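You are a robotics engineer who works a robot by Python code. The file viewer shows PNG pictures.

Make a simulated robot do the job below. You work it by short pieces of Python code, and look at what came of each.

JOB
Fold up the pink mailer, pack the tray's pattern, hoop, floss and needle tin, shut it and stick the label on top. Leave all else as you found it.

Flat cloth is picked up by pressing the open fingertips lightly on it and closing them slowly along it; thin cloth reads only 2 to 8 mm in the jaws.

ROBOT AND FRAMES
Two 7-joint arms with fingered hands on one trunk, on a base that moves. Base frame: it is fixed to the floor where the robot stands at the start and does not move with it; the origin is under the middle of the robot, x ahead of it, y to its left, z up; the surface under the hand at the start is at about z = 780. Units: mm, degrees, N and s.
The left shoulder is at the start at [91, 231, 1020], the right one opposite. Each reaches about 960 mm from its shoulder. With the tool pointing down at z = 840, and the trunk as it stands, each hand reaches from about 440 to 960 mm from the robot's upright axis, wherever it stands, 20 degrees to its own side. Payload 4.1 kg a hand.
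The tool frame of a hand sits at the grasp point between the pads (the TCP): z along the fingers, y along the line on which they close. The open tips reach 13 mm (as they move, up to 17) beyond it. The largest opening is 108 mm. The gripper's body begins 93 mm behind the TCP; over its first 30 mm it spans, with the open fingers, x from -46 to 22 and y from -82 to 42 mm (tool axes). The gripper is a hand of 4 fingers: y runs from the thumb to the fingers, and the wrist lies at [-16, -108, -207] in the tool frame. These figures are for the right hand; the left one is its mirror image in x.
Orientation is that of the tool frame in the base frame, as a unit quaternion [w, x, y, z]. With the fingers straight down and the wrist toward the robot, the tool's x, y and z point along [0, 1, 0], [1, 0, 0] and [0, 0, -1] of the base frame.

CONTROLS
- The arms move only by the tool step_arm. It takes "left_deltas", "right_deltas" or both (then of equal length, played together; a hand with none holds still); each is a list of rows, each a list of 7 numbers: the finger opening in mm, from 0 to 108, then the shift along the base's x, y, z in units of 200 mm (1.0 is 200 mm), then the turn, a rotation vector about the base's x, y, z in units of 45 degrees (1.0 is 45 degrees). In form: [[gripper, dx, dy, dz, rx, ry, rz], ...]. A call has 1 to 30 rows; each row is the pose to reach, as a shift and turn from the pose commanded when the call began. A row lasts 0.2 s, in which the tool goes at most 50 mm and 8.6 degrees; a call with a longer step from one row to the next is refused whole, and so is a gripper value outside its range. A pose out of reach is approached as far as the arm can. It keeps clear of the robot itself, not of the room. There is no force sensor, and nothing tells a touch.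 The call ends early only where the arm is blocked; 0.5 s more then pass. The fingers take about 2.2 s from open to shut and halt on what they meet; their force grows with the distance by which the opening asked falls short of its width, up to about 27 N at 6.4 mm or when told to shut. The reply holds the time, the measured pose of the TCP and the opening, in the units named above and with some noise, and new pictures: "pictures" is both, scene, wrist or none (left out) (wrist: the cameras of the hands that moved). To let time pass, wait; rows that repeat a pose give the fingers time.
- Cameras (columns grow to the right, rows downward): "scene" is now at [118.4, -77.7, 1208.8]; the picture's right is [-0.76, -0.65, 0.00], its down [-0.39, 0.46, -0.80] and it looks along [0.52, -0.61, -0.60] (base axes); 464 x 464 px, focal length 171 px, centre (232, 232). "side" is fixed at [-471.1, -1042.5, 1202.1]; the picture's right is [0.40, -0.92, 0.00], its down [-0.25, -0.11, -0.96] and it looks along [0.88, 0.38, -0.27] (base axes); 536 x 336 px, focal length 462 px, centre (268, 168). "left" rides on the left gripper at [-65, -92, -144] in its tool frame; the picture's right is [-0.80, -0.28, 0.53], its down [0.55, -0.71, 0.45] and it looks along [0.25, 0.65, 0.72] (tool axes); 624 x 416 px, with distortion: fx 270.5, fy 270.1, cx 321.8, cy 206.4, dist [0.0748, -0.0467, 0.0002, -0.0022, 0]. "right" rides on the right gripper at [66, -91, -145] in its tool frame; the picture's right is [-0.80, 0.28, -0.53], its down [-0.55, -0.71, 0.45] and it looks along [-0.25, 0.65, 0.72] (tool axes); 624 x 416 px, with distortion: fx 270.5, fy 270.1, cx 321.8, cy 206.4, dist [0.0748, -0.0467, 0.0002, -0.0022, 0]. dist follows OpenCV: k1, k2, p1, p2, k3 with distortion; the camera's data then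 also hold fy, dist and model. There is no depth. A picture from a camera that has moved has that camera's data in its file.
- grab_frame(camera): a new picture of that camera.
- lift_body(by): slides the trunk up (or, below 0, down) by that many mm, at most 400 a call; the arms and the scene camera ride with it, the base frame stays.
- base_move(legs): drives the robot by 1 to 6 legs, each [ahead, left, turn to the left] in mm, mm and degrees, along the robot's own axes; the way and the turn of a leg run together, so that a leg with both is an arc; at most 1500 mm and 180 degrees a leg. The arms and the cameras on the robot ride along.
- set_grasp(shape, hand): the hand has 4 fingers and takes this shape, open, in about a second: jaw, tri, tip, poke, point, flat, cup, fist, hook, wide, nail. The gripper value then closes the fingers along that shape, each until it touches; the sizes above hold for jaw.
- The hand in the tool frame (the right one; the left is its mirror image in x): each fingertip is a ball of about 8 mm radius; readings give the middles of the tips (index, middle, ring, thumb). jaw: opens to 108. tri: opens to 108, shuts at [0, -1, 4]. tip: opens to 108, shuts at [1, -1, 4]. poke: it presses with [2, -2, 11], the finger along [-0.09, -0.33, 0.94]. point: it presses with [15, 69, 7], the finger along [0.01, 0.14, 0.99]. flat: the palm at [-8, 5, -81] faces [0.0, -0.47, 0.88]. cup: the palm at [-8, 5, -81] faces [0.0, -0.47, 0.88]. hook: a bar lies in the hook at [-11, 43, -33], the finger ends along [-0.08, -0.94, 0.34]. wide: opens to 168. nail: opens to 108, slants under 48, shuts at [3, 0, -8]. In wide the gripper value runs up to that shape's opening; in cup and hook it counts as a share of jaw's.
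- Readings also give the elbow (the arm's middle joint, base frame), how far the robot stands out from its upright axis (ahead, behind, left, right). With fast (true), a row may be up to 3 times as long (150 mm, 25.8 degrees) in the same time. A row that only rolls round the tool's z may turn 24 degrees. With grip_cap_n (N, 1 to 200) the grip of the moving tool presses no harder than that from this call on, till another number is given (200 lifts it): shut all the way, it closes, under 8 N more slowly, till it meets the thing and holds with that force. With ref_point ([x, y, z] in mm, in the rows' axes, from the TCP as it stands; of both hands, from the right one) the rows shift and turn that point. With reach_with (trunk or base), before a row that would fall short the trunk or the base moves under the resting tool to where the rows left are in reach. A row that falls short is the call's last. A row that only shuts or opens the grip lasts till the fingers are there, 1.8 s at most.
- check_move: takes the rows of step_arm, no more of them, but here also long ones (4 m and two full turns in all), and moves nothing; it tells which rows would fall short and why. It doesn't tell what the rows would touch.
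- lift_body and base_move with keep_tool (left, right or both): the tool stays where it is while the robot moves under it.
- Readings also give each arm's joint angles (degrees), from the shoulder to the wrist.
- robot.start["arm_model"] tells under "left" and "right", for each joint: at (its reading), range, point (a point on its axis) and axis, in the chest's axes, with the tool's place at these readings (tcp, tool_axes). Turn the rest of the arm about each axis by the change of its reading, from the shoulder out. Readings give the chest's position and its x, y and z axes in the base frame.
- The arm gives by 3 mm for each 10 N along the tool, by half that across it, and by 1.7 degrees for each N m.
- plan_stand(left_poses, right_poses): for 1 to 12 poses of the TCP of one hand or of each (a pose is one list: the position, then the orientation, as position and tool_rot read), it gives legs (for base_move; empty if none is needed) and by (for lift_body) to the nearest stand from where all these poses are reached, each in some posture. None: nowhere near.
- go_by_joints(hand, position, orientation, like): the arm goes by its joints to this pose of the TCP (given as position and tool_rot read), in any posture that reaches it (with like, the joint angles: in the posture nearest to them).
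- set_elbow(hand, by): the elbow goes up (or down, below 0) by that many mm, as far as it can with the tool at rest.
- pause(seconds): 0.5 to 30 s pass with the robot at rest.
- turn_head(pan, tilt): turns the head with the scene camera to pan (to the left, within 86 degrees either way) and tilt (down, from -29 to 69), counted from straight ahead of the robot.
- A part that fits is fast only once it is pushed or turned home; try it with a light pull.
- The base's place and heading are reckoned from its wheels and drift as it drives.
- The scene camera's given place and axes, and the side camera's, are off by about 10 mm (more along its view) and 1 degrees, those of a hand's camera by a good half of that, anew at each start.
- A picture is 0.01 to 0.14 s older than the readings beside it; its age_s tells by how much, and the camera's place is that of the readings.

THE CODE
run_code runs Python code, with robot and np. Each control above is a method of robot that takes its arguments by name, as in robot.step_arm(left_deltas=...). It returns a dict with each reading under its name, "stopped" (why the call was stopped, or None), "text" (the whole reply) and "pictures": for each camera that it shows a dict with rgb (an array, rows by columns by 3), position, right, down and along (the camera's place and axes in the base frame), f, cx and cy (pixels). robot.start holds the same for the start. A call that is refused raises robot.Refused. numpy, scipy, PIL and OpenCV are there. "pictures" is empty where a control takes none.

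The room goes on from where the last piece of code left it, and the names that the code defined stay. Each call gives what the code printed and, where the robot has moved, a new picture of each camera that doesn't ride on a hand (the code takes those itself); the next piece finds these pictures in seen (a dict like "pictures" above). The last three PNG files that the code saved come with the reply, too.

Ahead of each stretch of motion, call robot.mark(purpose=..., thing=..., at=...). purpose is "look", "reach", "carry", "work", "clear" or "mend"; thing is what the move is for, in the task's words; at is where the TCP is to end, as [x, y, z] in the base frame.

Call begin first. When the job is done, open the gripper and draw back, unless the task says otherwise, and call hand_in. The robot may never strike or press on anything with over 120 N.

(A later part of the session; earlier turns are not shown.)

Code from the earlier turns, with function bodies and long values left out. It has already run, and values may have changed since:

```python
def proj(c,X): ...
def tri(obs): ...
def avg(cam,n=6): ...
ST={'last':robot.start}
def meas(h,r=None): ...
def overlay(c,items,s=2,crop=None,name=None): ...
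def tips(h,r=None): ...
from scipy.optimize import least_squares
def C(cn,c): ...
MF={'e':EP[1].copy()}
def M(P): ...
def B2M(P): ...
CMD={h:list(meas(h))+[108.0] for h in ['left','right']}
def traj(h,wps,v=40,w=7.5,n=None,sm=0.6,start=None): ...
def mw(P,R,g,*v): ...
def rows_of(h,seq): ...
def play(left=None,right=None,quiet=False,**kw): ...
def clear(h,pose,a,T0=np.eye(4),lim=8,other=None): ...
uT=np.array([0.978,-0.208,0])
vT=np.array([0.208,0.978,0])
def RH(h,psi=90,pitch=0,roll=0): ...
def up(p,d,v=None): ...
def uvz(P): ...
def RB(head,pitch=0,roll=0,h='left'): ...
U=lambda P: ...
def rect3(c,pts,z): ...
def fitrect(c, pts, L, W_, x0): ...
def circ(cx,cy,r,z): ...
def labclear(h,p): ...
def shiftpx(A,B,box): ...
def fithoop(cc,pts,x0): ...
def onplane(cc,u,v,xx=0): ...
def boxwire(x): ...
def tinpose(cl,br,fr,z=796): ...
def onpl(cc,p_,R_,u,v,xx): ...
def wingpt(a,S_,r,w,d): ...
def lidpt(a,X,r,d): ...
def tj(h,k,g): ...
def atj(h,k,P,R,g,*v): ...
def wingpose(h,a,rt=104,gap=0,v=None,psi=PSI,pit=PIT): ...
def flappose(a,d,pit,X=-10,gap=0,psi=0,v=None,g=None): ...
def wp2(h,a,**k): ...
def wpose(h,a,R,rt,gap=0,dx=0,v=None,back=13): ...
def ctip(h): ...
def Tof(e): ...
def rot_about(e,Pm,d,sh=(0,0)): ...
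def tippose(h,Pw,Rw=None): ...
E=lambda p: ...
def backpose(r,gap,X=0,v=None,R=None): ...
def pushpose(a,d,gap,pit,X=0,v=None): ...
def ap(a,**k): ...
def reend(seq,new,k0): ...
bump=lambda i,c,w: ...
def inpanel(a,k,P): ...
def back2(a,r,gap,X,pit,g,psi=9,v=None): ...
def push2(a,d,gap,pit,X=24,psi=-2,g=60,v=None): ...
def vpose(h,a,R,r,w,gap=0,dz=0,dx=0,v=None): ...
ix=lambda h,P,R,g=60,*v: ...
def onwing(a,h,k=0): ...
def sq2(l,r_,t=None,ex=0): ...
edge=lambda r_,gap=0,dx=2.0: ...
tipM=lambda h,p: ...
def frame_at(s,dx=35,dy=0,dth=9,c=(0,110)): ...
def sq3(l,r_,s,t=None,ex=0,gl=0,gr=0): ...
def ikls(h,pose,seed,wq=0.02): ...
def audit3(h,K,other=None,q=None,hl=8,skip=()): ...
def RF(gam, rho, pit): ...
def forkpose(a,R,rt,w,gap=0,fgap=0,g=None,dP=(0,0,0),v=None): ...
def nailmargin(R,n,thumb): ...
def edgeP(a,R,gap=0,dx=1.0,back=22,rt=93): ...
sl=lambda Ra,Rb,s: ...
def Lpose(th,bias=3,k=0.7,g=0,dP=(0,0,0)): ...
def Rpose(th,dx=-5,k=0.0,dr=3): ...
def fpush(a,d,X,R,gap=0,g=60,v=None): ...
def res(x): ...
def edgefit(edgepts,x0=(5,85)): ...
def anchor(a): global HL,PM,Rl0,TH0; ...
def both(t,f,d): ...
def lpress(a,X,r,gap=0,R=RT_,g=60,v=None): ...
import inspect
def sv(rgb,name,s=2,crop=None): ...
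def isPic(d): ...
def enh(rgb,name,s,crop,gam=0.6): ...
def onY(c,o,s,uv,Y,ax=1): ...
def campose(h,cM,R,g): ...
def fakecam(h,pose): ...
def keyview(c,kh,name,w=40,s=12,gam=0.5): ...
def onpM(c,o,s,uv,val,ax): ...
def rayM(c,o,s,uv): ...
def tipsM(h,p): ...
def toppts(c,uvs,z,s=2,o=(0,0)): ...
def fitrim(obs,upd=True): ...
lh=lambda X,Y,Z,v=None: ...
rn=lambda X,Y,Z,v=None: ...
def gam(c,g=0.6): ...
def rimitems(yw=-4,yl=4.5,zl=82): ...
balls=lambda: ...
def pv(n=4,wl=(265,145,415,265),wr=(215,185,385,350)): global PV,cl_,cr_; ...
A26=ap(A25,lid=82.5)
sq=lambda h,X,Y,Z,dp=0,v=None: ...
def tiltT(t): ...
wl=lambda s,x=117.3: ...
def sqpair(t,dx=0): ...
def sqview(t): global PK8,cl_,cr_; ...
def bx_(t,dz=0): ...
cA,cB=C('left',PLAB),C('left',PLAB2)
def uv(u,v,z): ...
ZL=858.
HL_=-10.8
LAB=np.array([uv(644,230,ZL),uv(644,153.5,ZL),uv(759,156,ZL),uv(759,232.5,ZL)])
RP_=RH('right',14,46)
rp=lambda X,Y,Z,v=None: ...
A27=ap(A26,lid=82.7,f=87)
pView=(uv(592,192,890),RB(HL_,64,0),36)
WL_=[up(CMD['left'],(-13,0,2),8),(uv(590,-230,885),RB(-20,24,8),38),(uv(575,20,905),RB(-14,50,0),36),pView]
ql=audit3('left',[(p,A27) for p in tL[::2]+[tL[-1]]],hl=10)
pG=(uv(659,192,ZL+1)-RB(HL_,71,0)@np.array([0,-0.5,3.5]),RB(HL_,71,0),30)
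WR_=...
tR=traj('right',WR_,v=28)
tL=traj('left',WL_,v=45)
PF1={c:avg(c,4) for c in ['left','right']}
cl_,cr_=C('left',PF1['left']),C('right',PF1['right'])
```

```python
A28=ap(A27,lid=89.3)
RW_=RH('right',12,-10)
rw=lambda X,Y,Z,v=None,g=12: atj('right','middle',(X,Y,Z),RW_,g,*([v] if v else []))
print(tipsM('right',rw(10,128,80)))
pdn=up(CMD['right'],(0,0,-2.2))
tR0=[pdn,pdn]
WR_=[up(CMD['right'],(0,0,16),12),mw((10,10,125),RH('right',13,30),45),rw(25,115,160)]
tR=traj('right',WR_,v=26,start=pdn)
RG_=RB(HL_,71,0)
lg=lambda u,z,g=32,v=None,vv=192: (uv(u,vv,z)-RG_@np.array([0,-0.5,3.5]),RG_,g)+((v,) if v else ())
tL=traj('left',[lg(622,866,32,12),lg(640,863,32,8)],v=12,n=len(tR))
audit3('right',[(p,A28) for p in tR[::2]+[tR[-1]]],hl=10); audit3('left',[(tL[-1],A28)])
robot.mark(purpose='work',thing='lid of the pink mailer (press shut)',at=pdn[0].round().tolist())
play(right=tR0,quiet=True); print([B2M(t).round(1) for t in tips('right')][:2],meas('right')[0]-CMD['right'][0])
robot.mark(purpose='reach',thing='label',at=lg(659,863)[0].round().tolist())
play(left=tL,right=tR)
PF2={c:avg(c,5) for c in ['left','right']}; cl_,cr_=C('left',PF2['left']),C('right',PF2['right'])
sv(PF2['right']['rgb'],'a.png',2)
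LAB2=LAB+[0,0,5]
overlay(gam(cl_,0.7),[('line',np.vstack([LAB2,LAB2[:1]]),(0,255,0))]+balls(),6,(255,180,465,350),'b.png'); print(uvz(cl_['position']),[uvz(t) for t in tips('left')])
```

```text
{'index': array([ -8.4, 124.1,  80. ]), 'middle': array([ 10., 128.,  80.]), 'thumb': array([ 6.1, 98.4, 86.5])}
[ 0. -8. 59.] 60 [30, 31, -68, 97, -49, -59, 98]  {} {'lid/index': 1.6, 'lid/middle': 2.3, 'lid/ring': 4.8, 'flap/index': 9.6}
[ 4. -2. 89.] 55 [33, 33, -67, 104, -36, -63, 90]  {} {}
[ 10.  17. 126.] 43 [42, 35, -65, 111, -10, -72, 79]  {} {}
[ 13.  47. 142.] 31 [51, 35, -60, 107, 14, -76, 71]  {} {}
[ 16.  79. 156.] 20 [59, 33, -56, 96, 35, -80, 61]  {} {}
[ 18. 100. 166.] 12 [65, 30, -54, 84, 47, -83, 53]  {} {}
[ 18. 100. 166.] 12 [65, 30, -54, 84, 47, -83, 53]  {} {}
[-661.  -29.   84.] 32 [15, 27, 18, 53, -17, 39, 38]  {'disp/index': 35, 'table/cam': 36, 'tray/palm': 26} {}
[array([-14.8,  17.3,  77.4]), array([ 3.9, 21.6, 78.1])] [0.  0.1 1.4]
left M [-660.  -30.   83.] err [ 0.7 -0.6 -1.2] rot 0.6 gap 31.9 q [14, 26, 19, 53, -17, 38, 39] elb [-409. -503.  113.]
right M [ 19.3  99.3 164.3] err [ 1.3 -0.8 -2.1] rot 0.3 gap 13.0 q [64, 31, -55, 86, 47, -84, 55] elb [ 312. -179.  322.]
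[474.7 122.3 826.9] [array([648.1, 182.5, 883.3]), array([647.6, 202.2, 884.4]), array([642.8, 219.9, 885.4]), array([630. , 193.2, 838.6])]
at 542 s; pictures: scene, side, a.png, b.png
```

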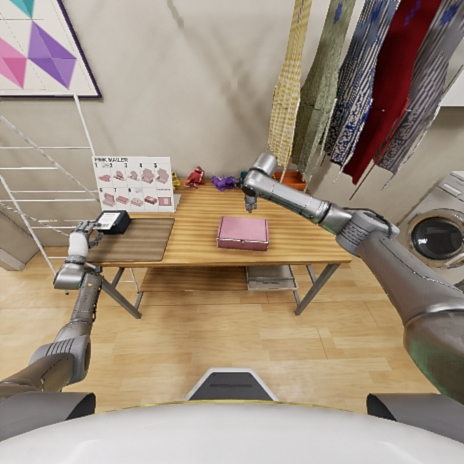

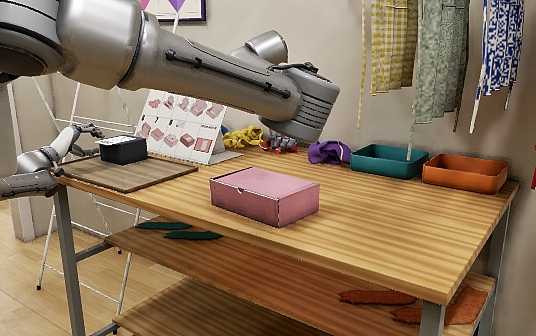

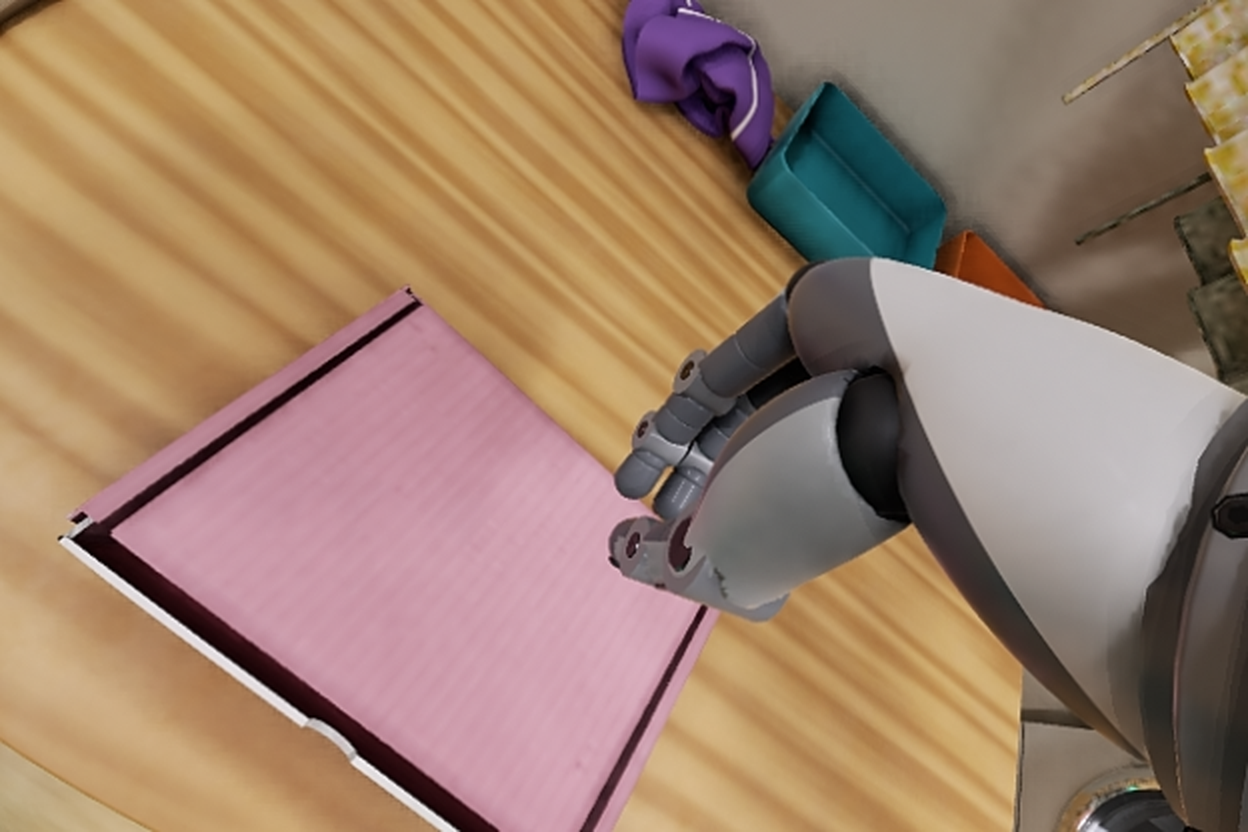

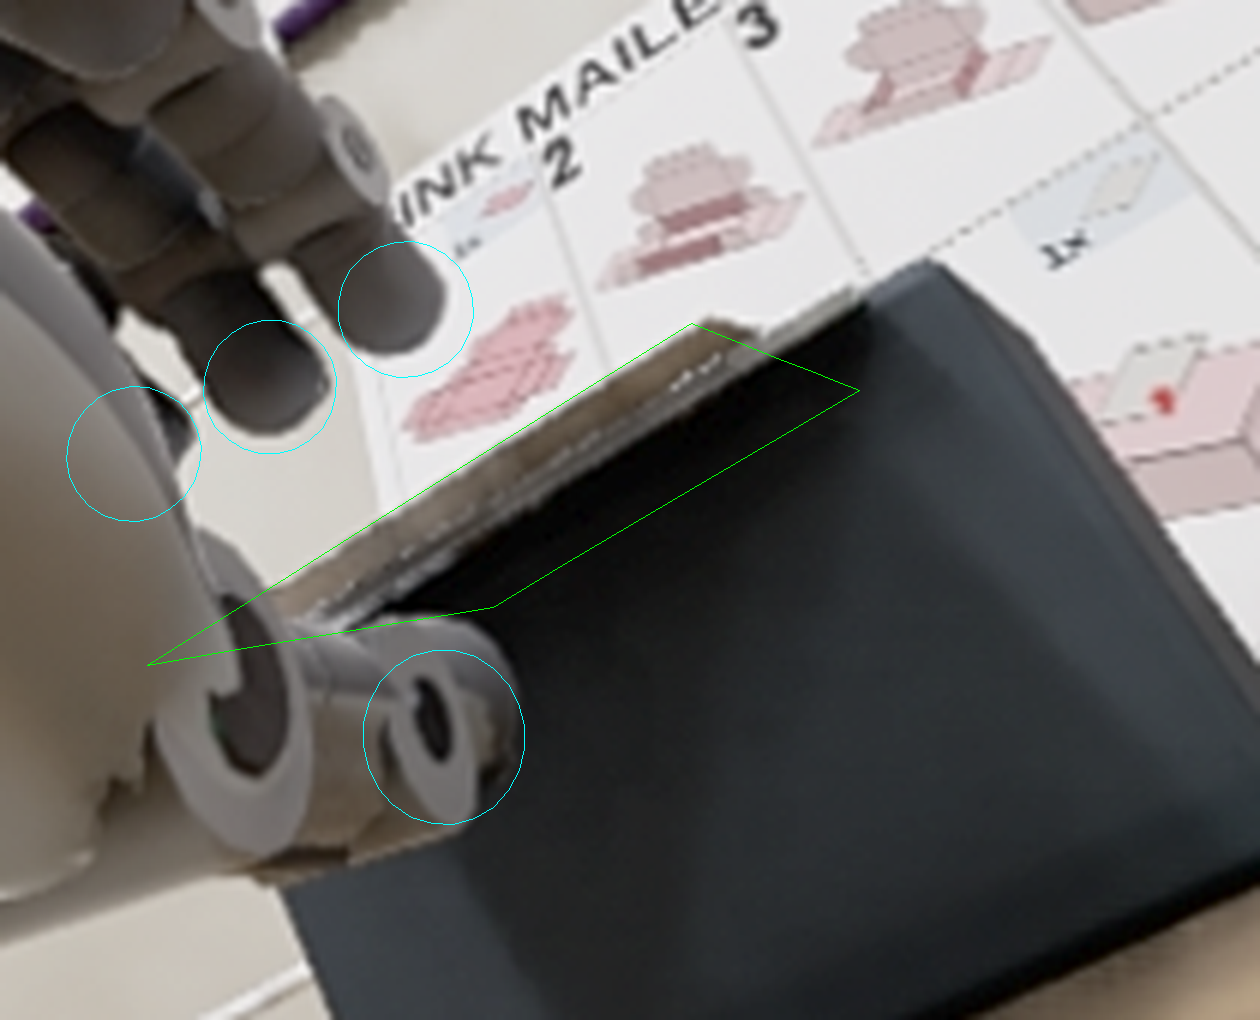

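```python
px=lambda p:(255+p[0]/6,180+p[1]/6)
for nm,a_,b_ in [('FR',px((707,318)),(897/2,441/2)),('lipR',px((850,288)),(1052/2,378/2)),('disp top',px((925,262)),(1145/2,358/2))]:
    X,r=tri([(cl_,)+a_,(cA,)+b_]); print(nm,uvz(X),r)
X,r=tri([(cl_,)+px((707,318)),(cB,1147/2,406/2)]); print(uvz(X),r)
# the mailer's pose from the right camera
obs=[(cr_,(60,539),(0,0),2,(-113.7,-4,73)),(cr_,(407,287),(0,0),2,(-116,149.5,73)),(cr_,(304,724),(0,0),2,(-11,-4,73)),(cr_,(349,757),(0,0),2,(11,-4,73))]
fitrim(obs,upd=False)
print([onY(cr_,(0,0),2,q_,72.5,2)[:2].tolist() for q_ in [(110,531),(421,304),(700,607),(582,830),(500,832),(60,539),(304,724),(349,757)]])
```

```text
FR [642.8 151.6 862.5] [array([-0.1,  0. ]), array([0.1, 0.1])]
lipR [666.4 139.8 861.7] [array([-0.3,  0.1]), array([0.6, 0.3])]
disp top [675.8 131.7 861.5] [array([-0.4,  0.1]), array([0.8, 0.4])]
[641.  151.3 862.1] [array([-0.2,  0.1]), array([0.4, 0.3])]
pose [ 461.5 -575.3  -19.3] shift [ 0.6 -0.6] dth 0.9 res [-2.3 -2.7  0.4 -0.6  0.6  0.4  2.6  2.3]
[[-103.5, 3.4], [-107.5, 145.0], [101.5, 129.8], [103.3, 23.3], [73.4, 5.9], [-110.9, -6.8], [-10.8, -4.9], [9.2, -4.4]]
at 542 s; pictures: none, as the robot has not moved
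```

```python
tL=traj('left',[lg(652,863,22,8,190),lg(658,863,14,6,190)],v=8,sm=0.4)
pz=lg(658,863,0,None,190)
play(left=tL,quiet=True)
play(left=[pz,pz],grip_cap_n=10)
def lview(name='a.png',crop=(255,160,485,350),s=5.5,items=()):
    global cl_,PLv
    PLv=avg('left',4); cl_=C('left',PLv); overlay(gam(cl_,0.7),list(items),s,crop,name); print([uvz(t).tolist() for t in tips('left')],ST['last']['left_finger_gap'])
lview(items=[('line',np.vstack([LAB2,LAB2[:1]]),(0,255,0))])
sv(avg('scene',4)['rgb'],'b.png',14,(65,195,145,255)); sv(avg('side',4)['rgb'],'c.png',10,(50,110,170,185))
```

```text
left M [-661.   -11.2   84.3] err [0.2 0.1 0.1] rot 0.3 gap 0.0 q [17, 27, 18, 50, -17, 39, 38] elb [-407. -484.  122.]
right M [ 19.2  99.3 164.3] err [ 1.2 -0.9 -2.1] rot 0.3 gap 13.3 q [64, 31, -55, 86, 47, -84, 55] elb [ 312. -179.  322.]
[[660.6, 181.6, 868.6], [660.5, 198.7, 869.1], [655.4, 218.3, 868.0], [655.4, 188.5, 856.4]] 0.0
at 545 s; pictures: scene, side, a.png, b.png, c.png
```

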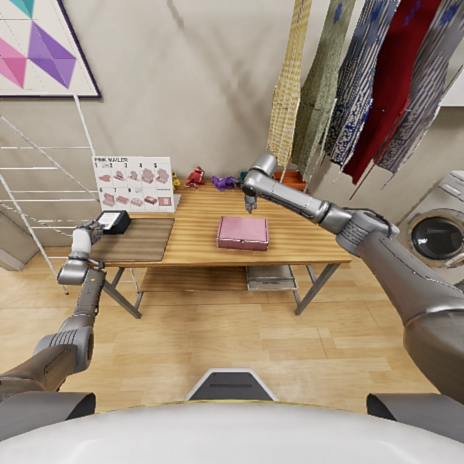

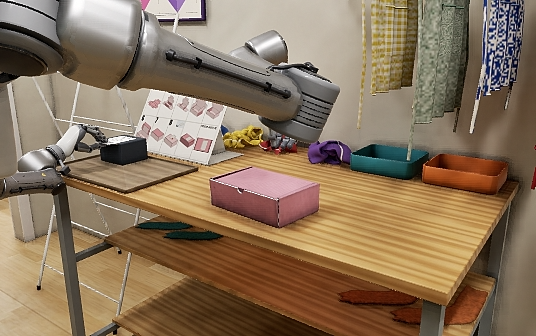

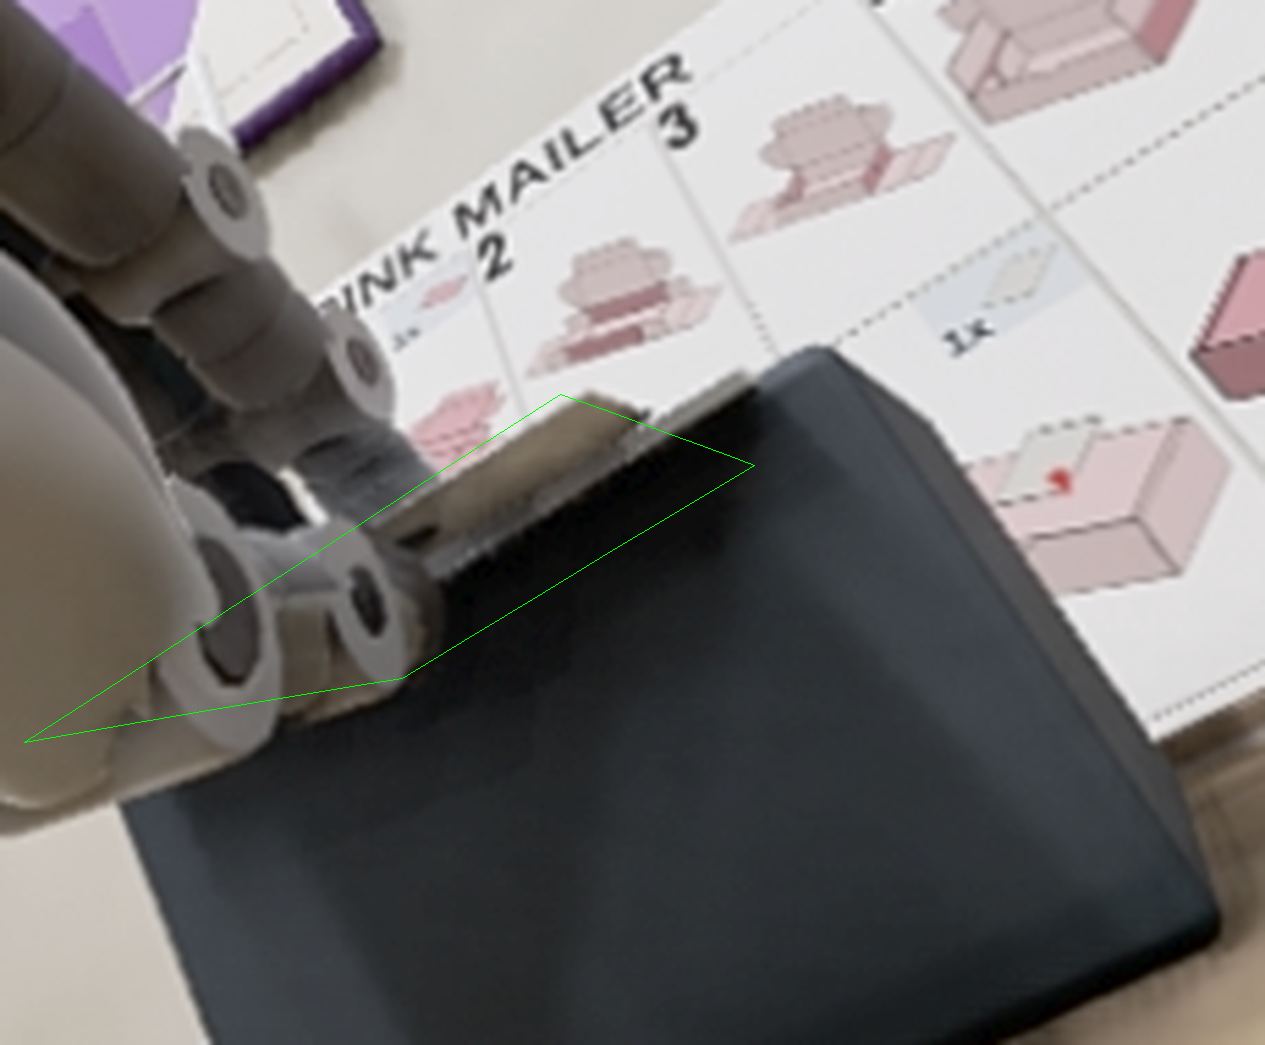

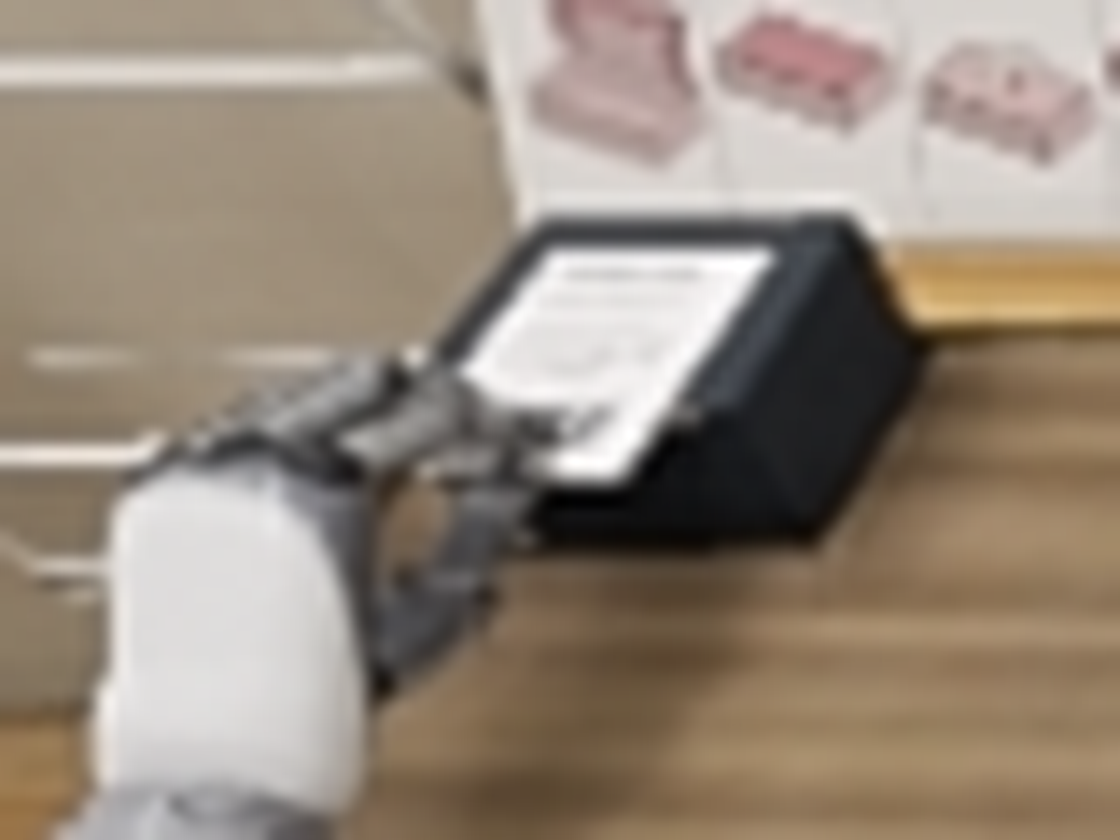

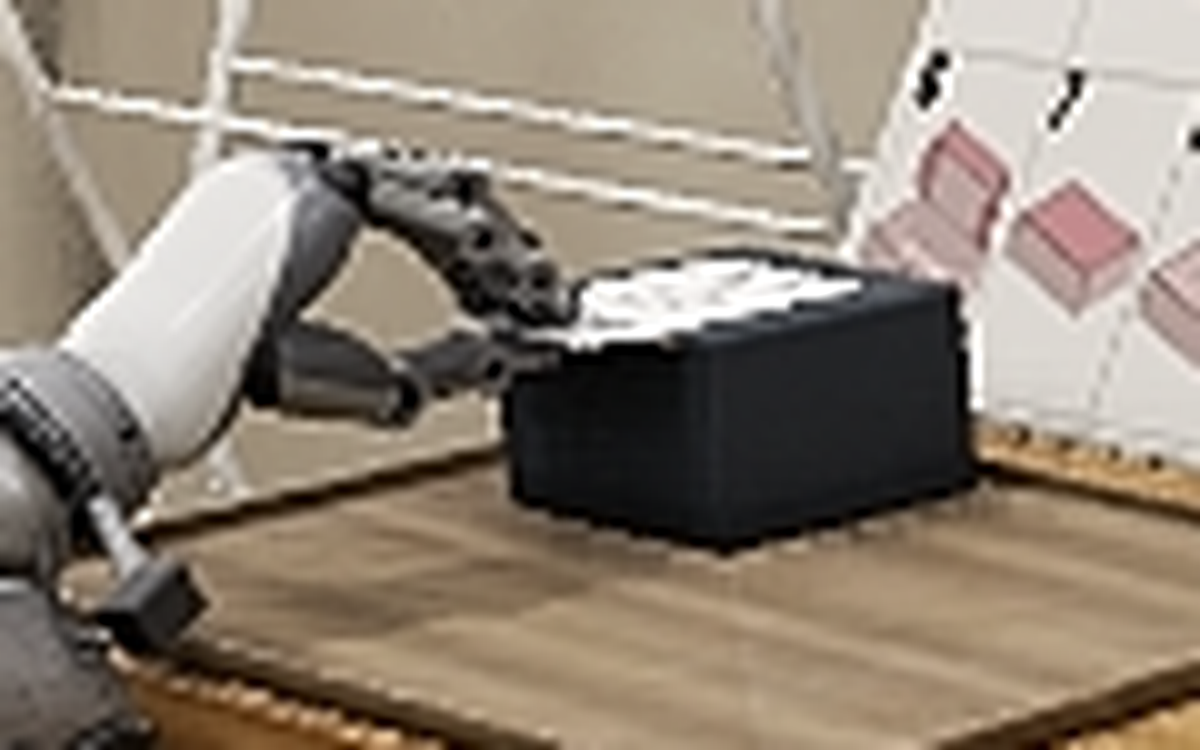

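```python
robot.mark(purpose='work',thing='label (peel it off the dispenser)',at=lg(652,895,0)[0].round().tolist())
play(left=traj('left',[lg(656,875,0,5,190),lg(652,895,0,9,190)],v=8,sm=0.4))
lview(crop=(215,130,485,350),s=4.6)
sv(avg('scene',4)['rgb'],'b.png',14,(65,190,145,250)); sv(avg('side',4)['rgb'],'c.png',10,(50,105,170,180))
```

```text
left M [-659.   -15.6  116.5] err [1.4 1.7 0.3] rot 0.6 gap 0.0 q [15, 28, 18, 58, -18, 33, 42] elb [-415. -501.  117.]
right M [ 18.9  99.5 164.4] err [ 0.9 -0.6 -2. ] rot 0.3 gap 13.3 q [64, 31, -55, 86, 48, -84, 55] elb [ 314. -178.  324.]
[[655.6, 179.9, 901.5], [656.6, 198.5, 901.3], [649.2, 215.6, 897.9], [651.1, 187.4, 889.7]] 0.0
at 547 s; pictures: scene, side, a.png, b.png, c.png
```

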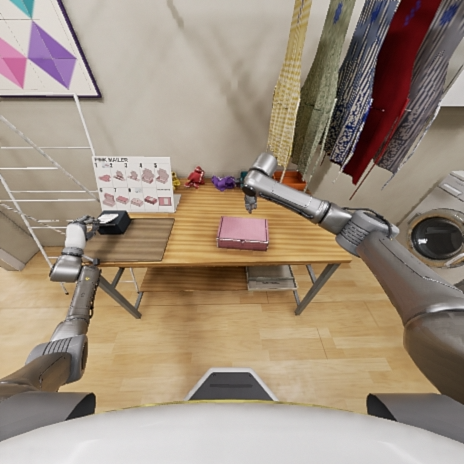

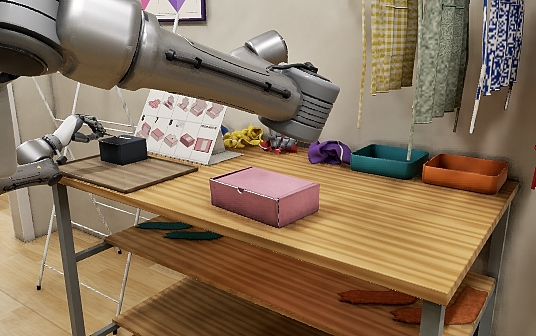

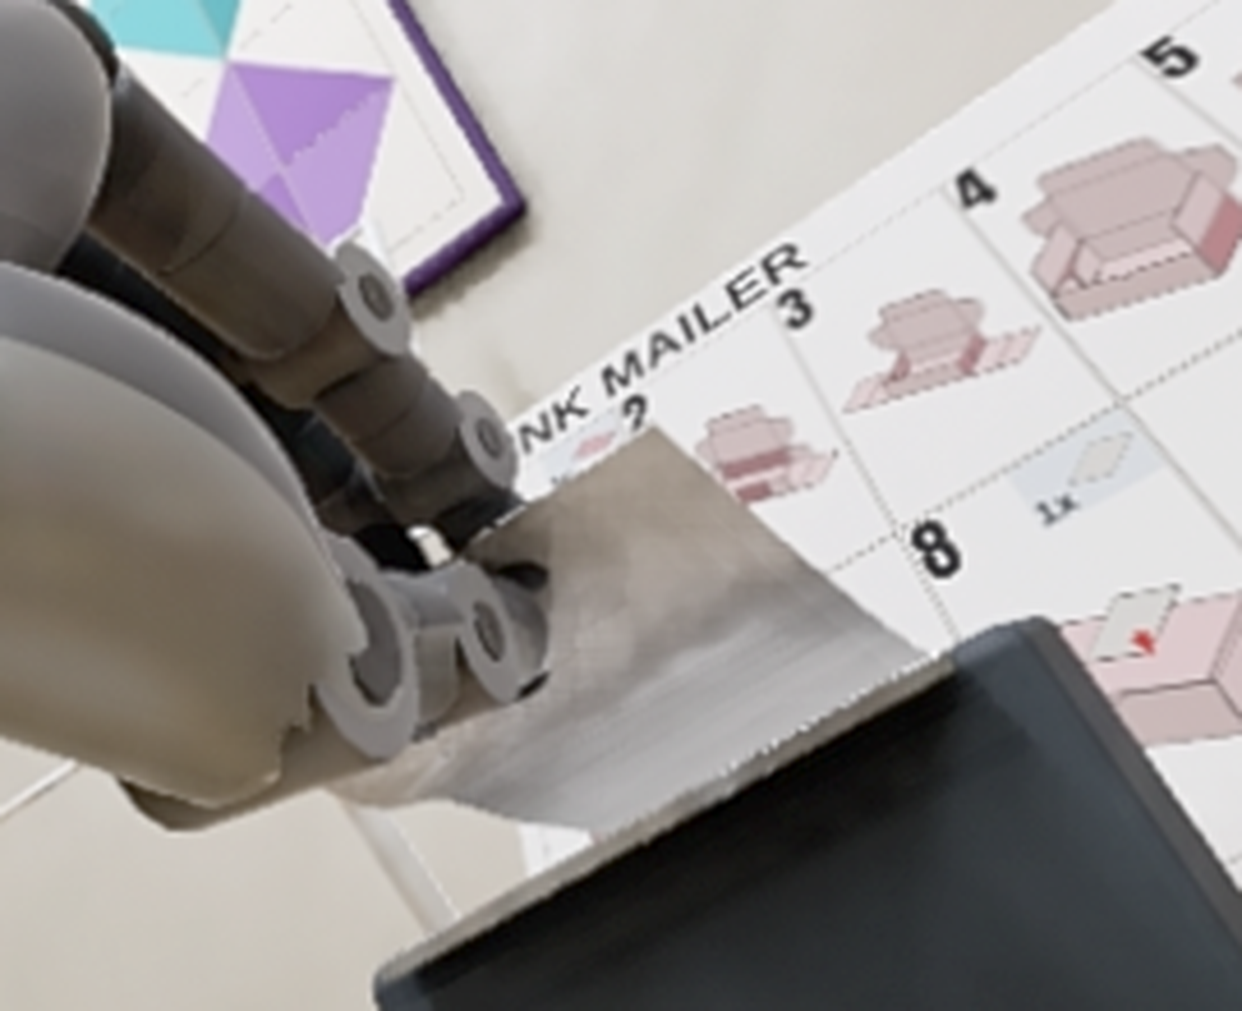

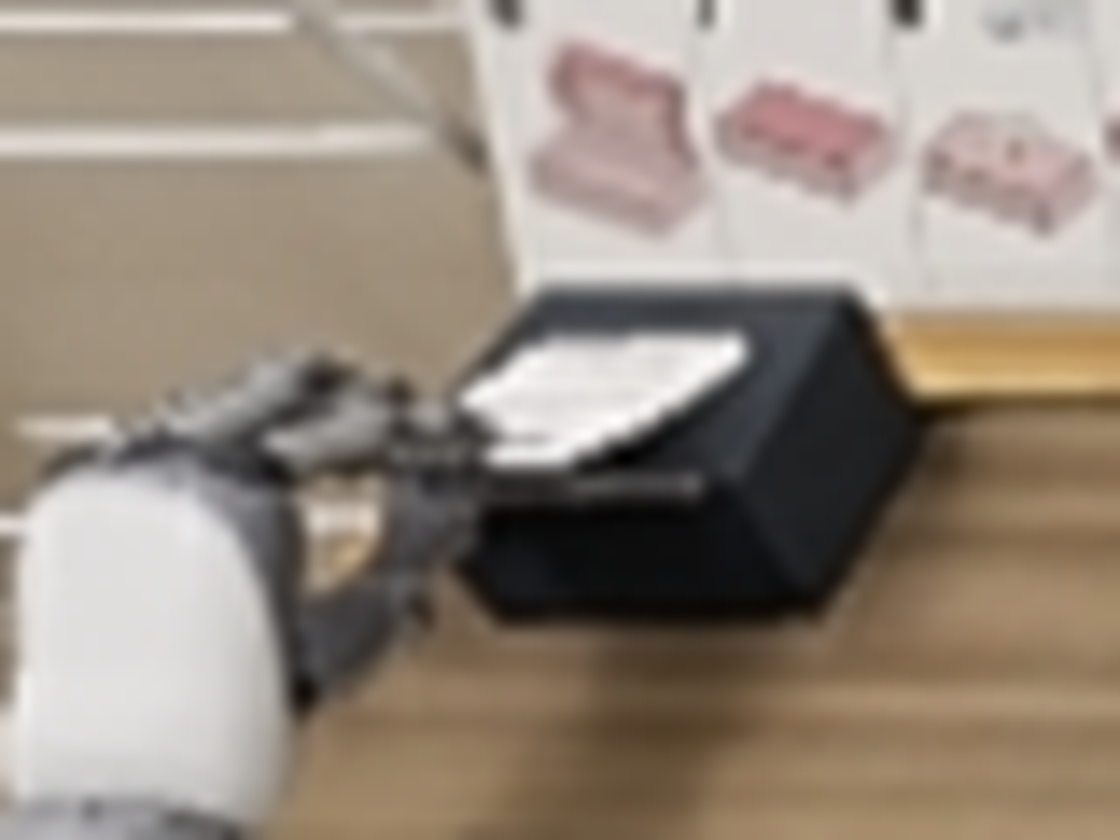

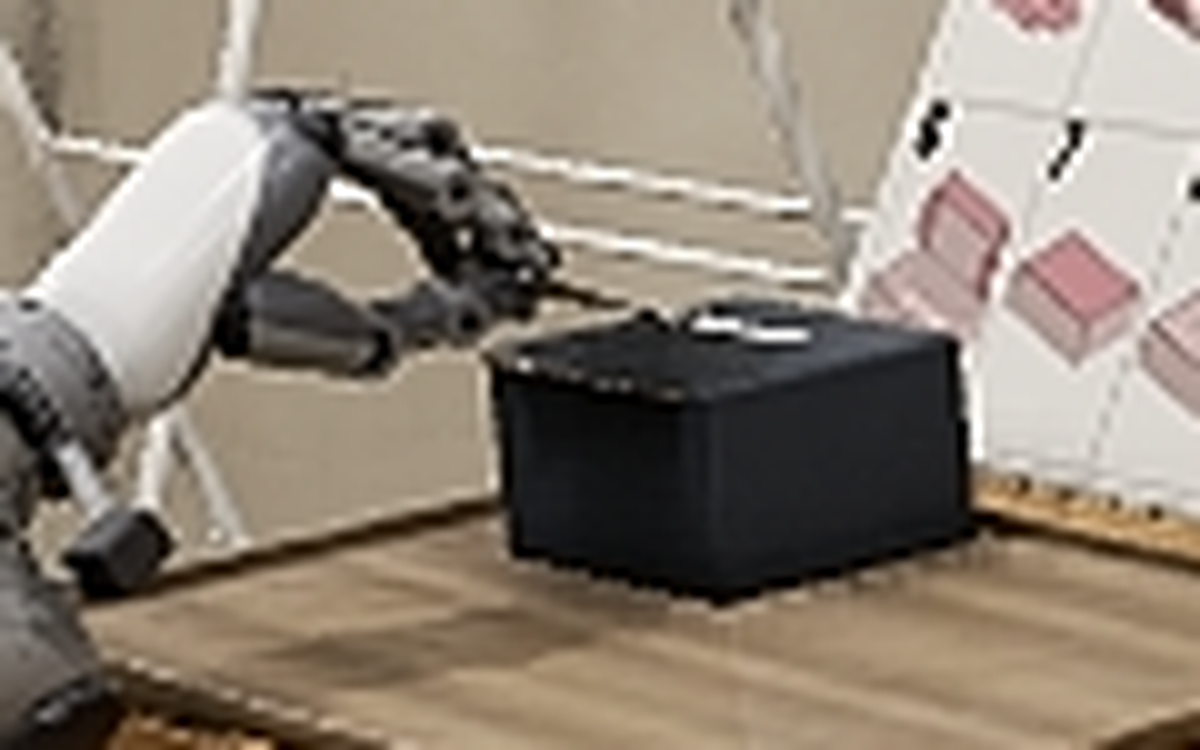

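```python
robot.mark(purpose='carry',thing='label',at=M((0,32,105)).round().tolist())
play(left=traj('left',[lg(644,935,0,14,188),lg(622,968,0,18,160)],v=14))
lview(crop=(215,130,545,400),s=3.8)
sv(avg('scene',4)['rgb'],'b.png',14,(60,180,150,250)); sv(avg('side',4)['rgb'],'c.png',10,(45,85,170,170))
```

```text
left M [-627.5  -42.9  188.7] err [-1.1 -0.2 -0.5] rot 0.5 gap 0.0 q [7, 28, 18, 80, -25, 19, 52] elb [-411. -553.  107.]
right M [ 18.9  99.5 164.3] err [ 0.9 -0.6 -2.1] rot 0.3 gap 13.3 q [64, 31, -55, 86, 48, -84, 55] elb [ 315. -178.  323.]
[[624.2, 153.2, 973.0], [625.0, 171.3, 973.5], [617.5, 188.3, 970.1], [619.7, 160.2, 961.9]] 0.0
at 549 s; pictures: scene, side, a.png, b.png, c.png
```

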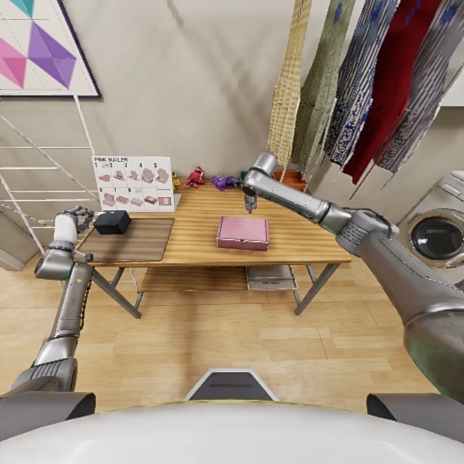

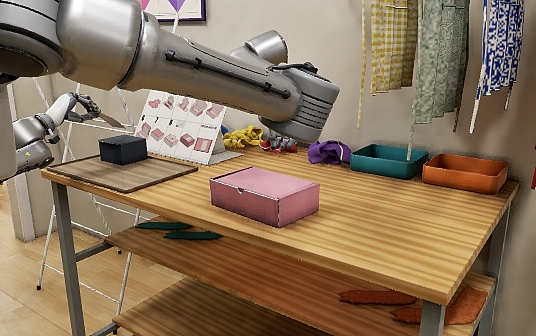

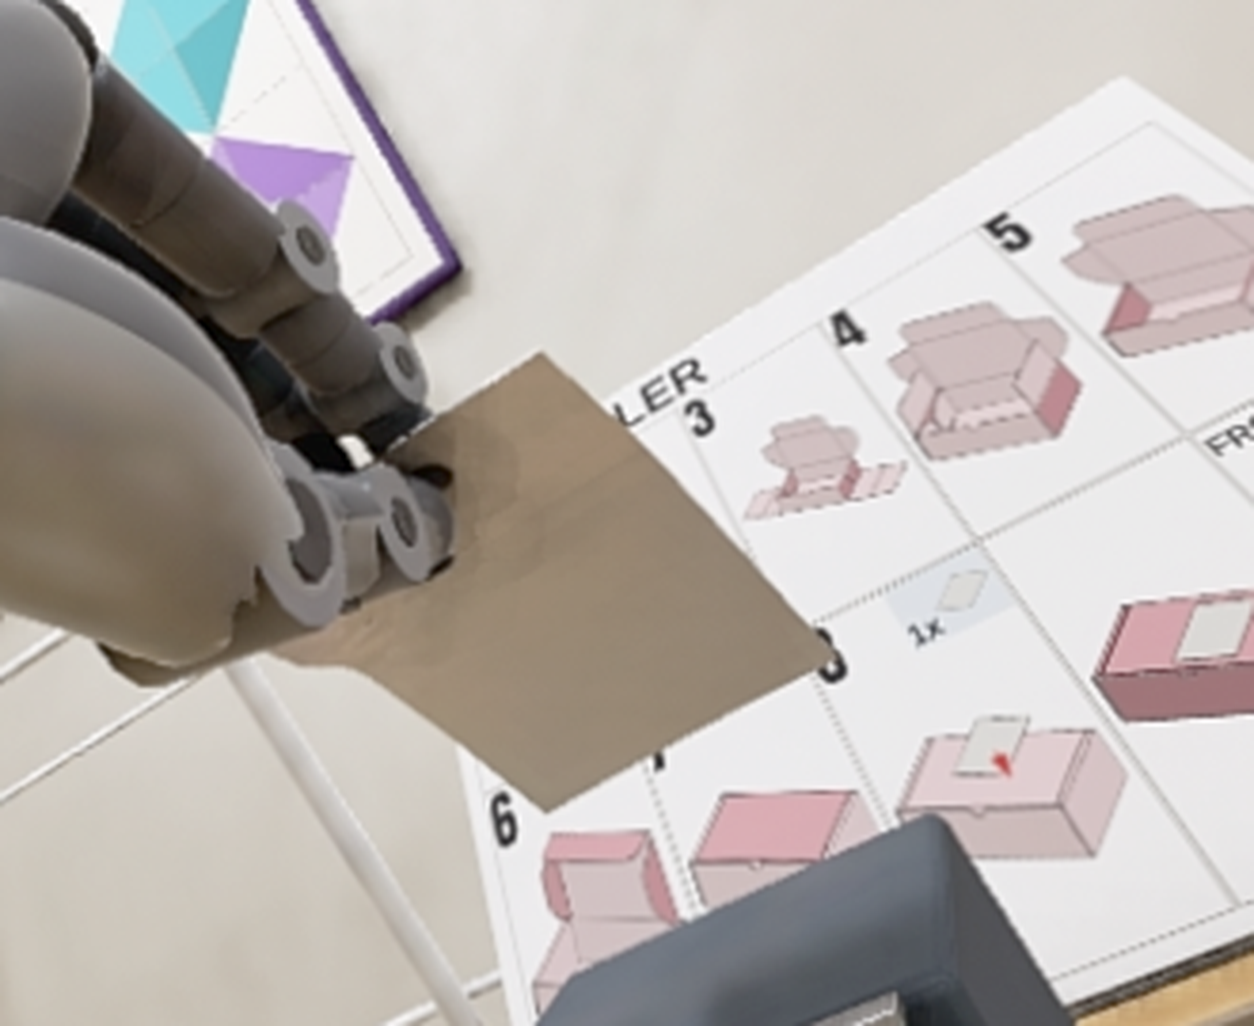

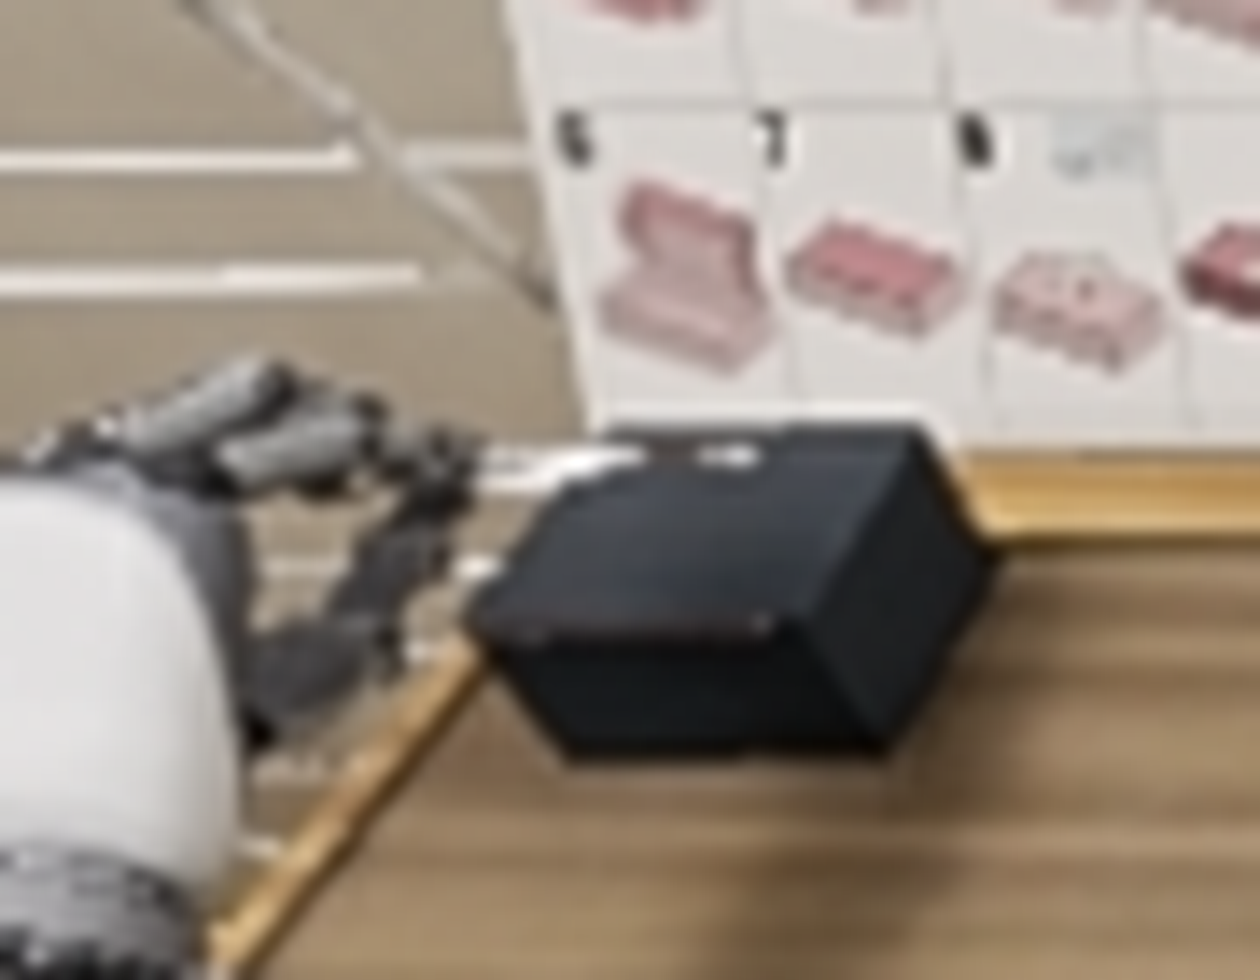

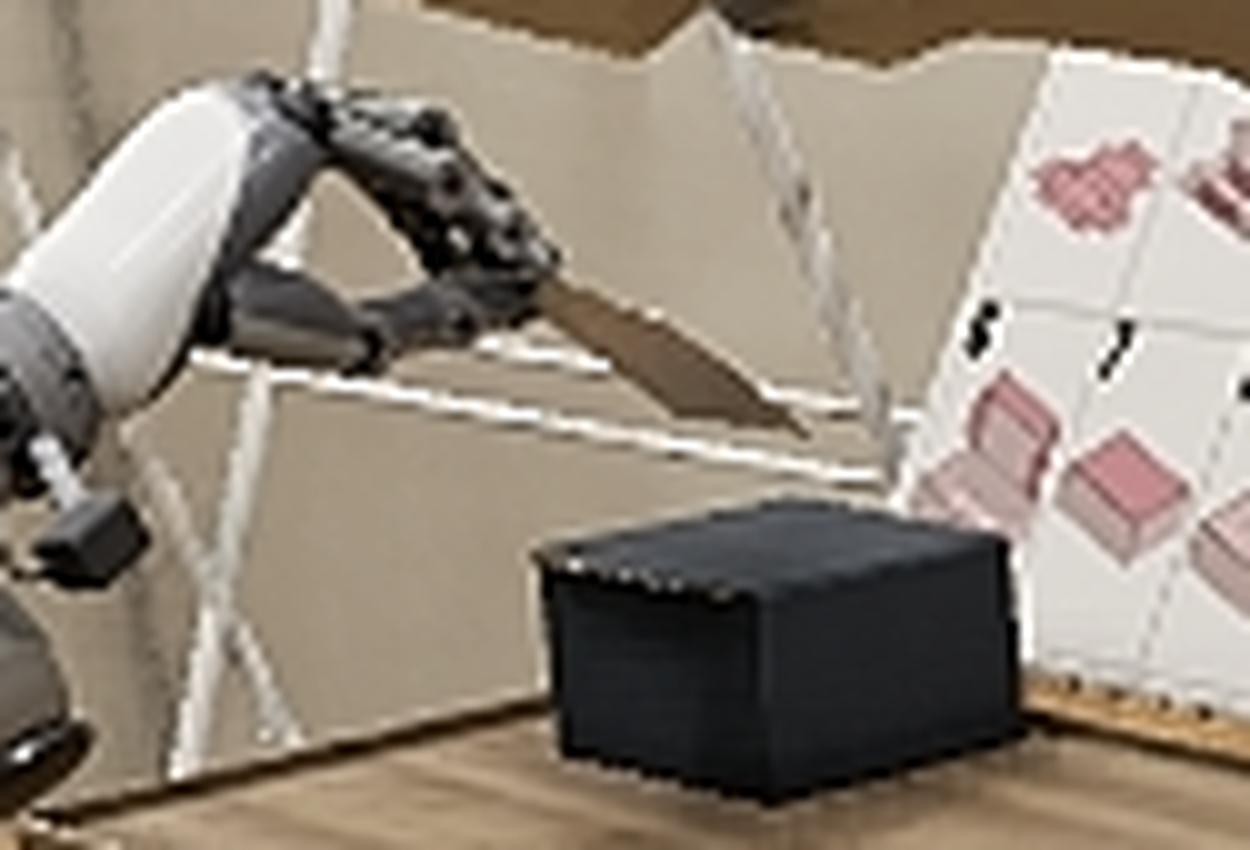

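```python
pl_,Rl_=meas('left'); cs_=C('side',avg('side',4))
lp=lambda p:(215+p[0]/3.8,130+p[1]/3.8); sp=lambda p:(45+p[0]/10,85+p[1]/10)
for nm,a_,b_ in [('BR',(835,660),(812,437)),('BL',(549,813),(675,415))]:
    X,r=tri([(cl_,)+lp(a_),(cs_,)+sp(b_)]); print(nm,uvz(X),((X-pl_)@Rl_).round(1),r)
# far edge as a level line of 75 mm across the tool
def f_(x):
    cen=x[:3]; dr=np.array([np.cos(x[3]),x[4],np.sin(x[3])]); dr/=np.linalg.norm(dr)
    return np.r_[proj(cl_,pl_+Rl_@(cen-37.5*dr))-lp((835,660)),proj(cl_,pl_+Rl_@(cen+37.5*dr))-lp((549,813)),(np.linalg.norm(cen[1:]-[0,3.5])-98.5)*0.5,x[3]*10]
s_=least_squares(f_,[0,-20,100,0,0]); print(s_.x,s_.fun.round(1)); FARt=s_.x[:3]
print('far end below pinch',(Rl_@FARt).round(1))
fitrim([(cr_,(60,539),(0,0),2,(-111.5,-6,73)),(cr_,(421,304),(0,0),2,(-106,146,72.5)),(cr_,(700,607),(0,0),2,(105,130,72.5)),(cr_,(582,830),(0,0),2,(105,23,72.5)),(cr_,(110,531),(0,0),2,(-105,4,72))],upd=False)
A28=ap(A28,lid=89.5,b=90)
for pit in [71,66,60]:
    Rp=RH('left',0,pit)
    for Z in [96,100,104]:
        p=mw(np.array([0,39,Z])-Rp@np.array([0,0,3.5]),Rp,14); print(pit,Z,clear('left',p,A28,lim=8))
```

```text
BR [699.6 119.9 908.9] [-42.8 -30.8  95.3] [array([0.9, 1. ]), array([-0. , -0.3])]
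BL [701.1 193.2 907.6] [ 30.4 -30.4  98.8] [array([0.6, 0.8]), array([-0. , -0.2])]
[ -5.5 -29.5  98.    0.1   0. ] [ 0.2 -0.1 -0.3  0.1  0.2  0.8]
far end below pinch [ 80.3 -20.9 -60.1]
pose [ 462.4 -575.2  -19.7] shift [0.2 0.2] dth 0.5 res [-0.7 -0.4  0.6  0.2  2.2  0.6  2.   0.2 -1.7 -1. ]
71 96 {'f/thumb': -3.1, 'lid/thumb': -4.9, 'flap/thumb': -4.8}
71 100 {'f/thumb': 0.9, 'lid/thumb': -0.9, 'flap/thumb': -0.8}
71 104 {'f/thumb': 4.9, 'lid/thumb': 3.1, 'flap/thumb': 3.2}
66 96 {'f/thumb': 0.3, 'lid/thumb': -2.1, 'flap/thumb': -1.6}
66 100 {'f/thumb': 4.3, 'lid/thumb': 1.9, 'flap/thumb': 2.3}
66 104 {'lid/thumb': 5.9, 'flap/thumb': 6.2}
60 96 {'f/thumb': 4.3, 'lid/thumb': 0.6, 'flap/thumb': 1.3}
60 100 {'lid/thumb': 4.6, 'flap/thumb': 5.3}
60 104 {}
at 549 s; pictures: none, as the robot has not moved
```

```python
e=MF['e']; MF['e']=e+np.array([0,0,0.5])
RPl=RH('left',-3,70)
lpz=lambda X,Y,Z,g=0,R=None,v=None: mw(np.array([X,Y,Z])-(RPl if R is None else R)@np.array([0,0,3.5]),RPl if R is None else R,g,*([v] if v else []))
print('far edge',B2M(lpz(0,52,146)[0]+lpz(0,52,146)[1]@np.array([-5.7,-30,97.5])))
WL_=[(uv(600,-100,965),RB(-13,71),0),lpz(-110,48,160,R=RH('left',-5,70.5)),lpz(0,50,146,v=18)]
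tL=traj('left',WL_,v=36)
audit3('left',[(p,A28) for p in tL[::2]+[tL[-1],lpz(0,38,104)]],other=CMD['right'],hl=14)
print(robot.check_move(left_deltas=rows_of('left',tL+[lpz(0,38,104),lpz(0,-20,100,14)]))['text'])
```

```text
far edge [  1.6 130.3  85.7]
[-609.  -36.  189.] 0 [7, 26, 17, 81, -26, 18, 52]  {} {}
[-540.  -32.  188.] 0 [5, 20, 14, 90, -30, 13, 50]  {} {}
[-468.  -27.  186.] 0 [4, 13, 11, 96, -34, 8, 48]  {} {}
[-397.  -23.  185.] 0 [4, 6, 7, 100, -38, 5, 45]  {} {}
[-326.  -11.  181.] 0 [4, -3, 4, 101, -43, 4, 41]  {} {}
[-257.    7.  175.] 0 [5, -13, 3, 98, -47, 6, 34]  {} {}
[-187.   25.  168.] 0 [6, -21, -2, 98, -24, 4, 2]  {} {}
[-121.   41.  162.] 0 [6, -21, -6, 104, 53, 1, -75] ERR 18 {} {}
[-79.  45. 157.] 0 [11, -5, -19, 105, 109, 21, -118]  {} {}
[-43.  46. 153.] 0 [11, -8, -21, 102, 102, 22, -115]  {} {}
[ -9.  47. 148.] 0 [12, -11, -24, 99, 96, 23, -110]  {} {'OTHER/index': 8.8}
[  0.  47. 147.] 0 [12, -12, -24, 98, 95, 24, -109]  {} {'OTHER/index': 4.9}
[  0.  35. 105.] 0 [11, -8, -30, 94, 85, 30, -95]  {} {'f/thumb': 8.6, 'lid/thumb': 7.3, 'flap/thumb': 7.4}
every row is in reach
left fingertips at the last pose, as now bent (base frame): [[443.0, -576.0, 885.0], [449.0, -559.0, 886.0], [448.0, -540.0, 883.0], [441.0, -568.0, 875.0]]
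at 549 s; pictures: scene, side
```

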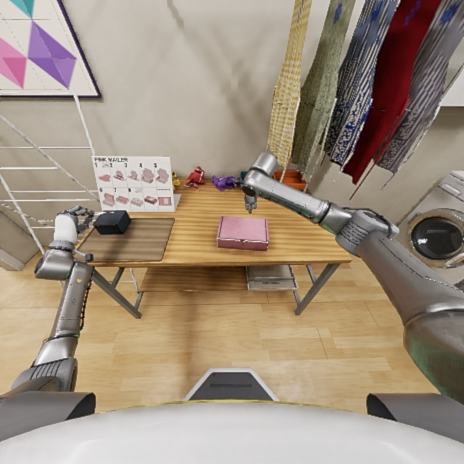

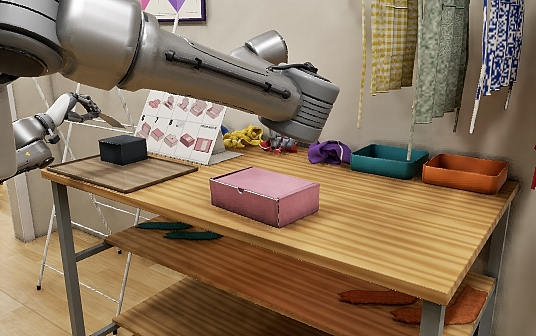

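```python
WL_=[(uv(600,-100,965),RB(-13,71),0),lpz(-110,46,162,R=RH('left',-5,70.5)),lpz(0,49,148,v=18)]
tL=traj('left',WL_,v=36)
play(left=tL)
def both(n=4):
    global PB2,cl_,cr_
    PB2={c:avg(c,n) for c in ['left','right']}; cl_,cr_=C('left',PB2['left']),C('right',PB2['right'])
TGT=lambda z=72.5:M(np.array([[-37.5,18.5,z],[37.5,18.5,z],[37.5,132.5,z],[-37.5,132.5,z],[-37.5,18.5,z]]))
LID=lambda z=72.5:M(np.array([[-105.5,4,z],[105.5,4,z],[105.5,147,z],[-105.5,147,z],[-105.5,4,z]]))
def show():
    both(); it=[('line',TGT(),(0,255,0)),('line',LID(),(255,255,0))]
    overlay(cr_,it,2,None,'a.png'); overlay(gam(cl_,0.75),it,3.4,(220,110,600,400),'b.png')
show()
```

```text
left M [ -1.9  45.9 150.2] err [-2.1  0.2  1. ] rot 0.4 gap 0.0 q [26, 8, -45, 100, 108, 52, -102] elb [-264. -418.   97.]
right M [ 21.3 100.4 165.1] err [ 2.5  0.4 -1.3] rot 0.3 gap 13.3 q [64, 31, -55, 86, 48, -84, 55] elb [ 313. -181.  323.]
at 556 s; pictures: scene, side, a.png, b.png
```

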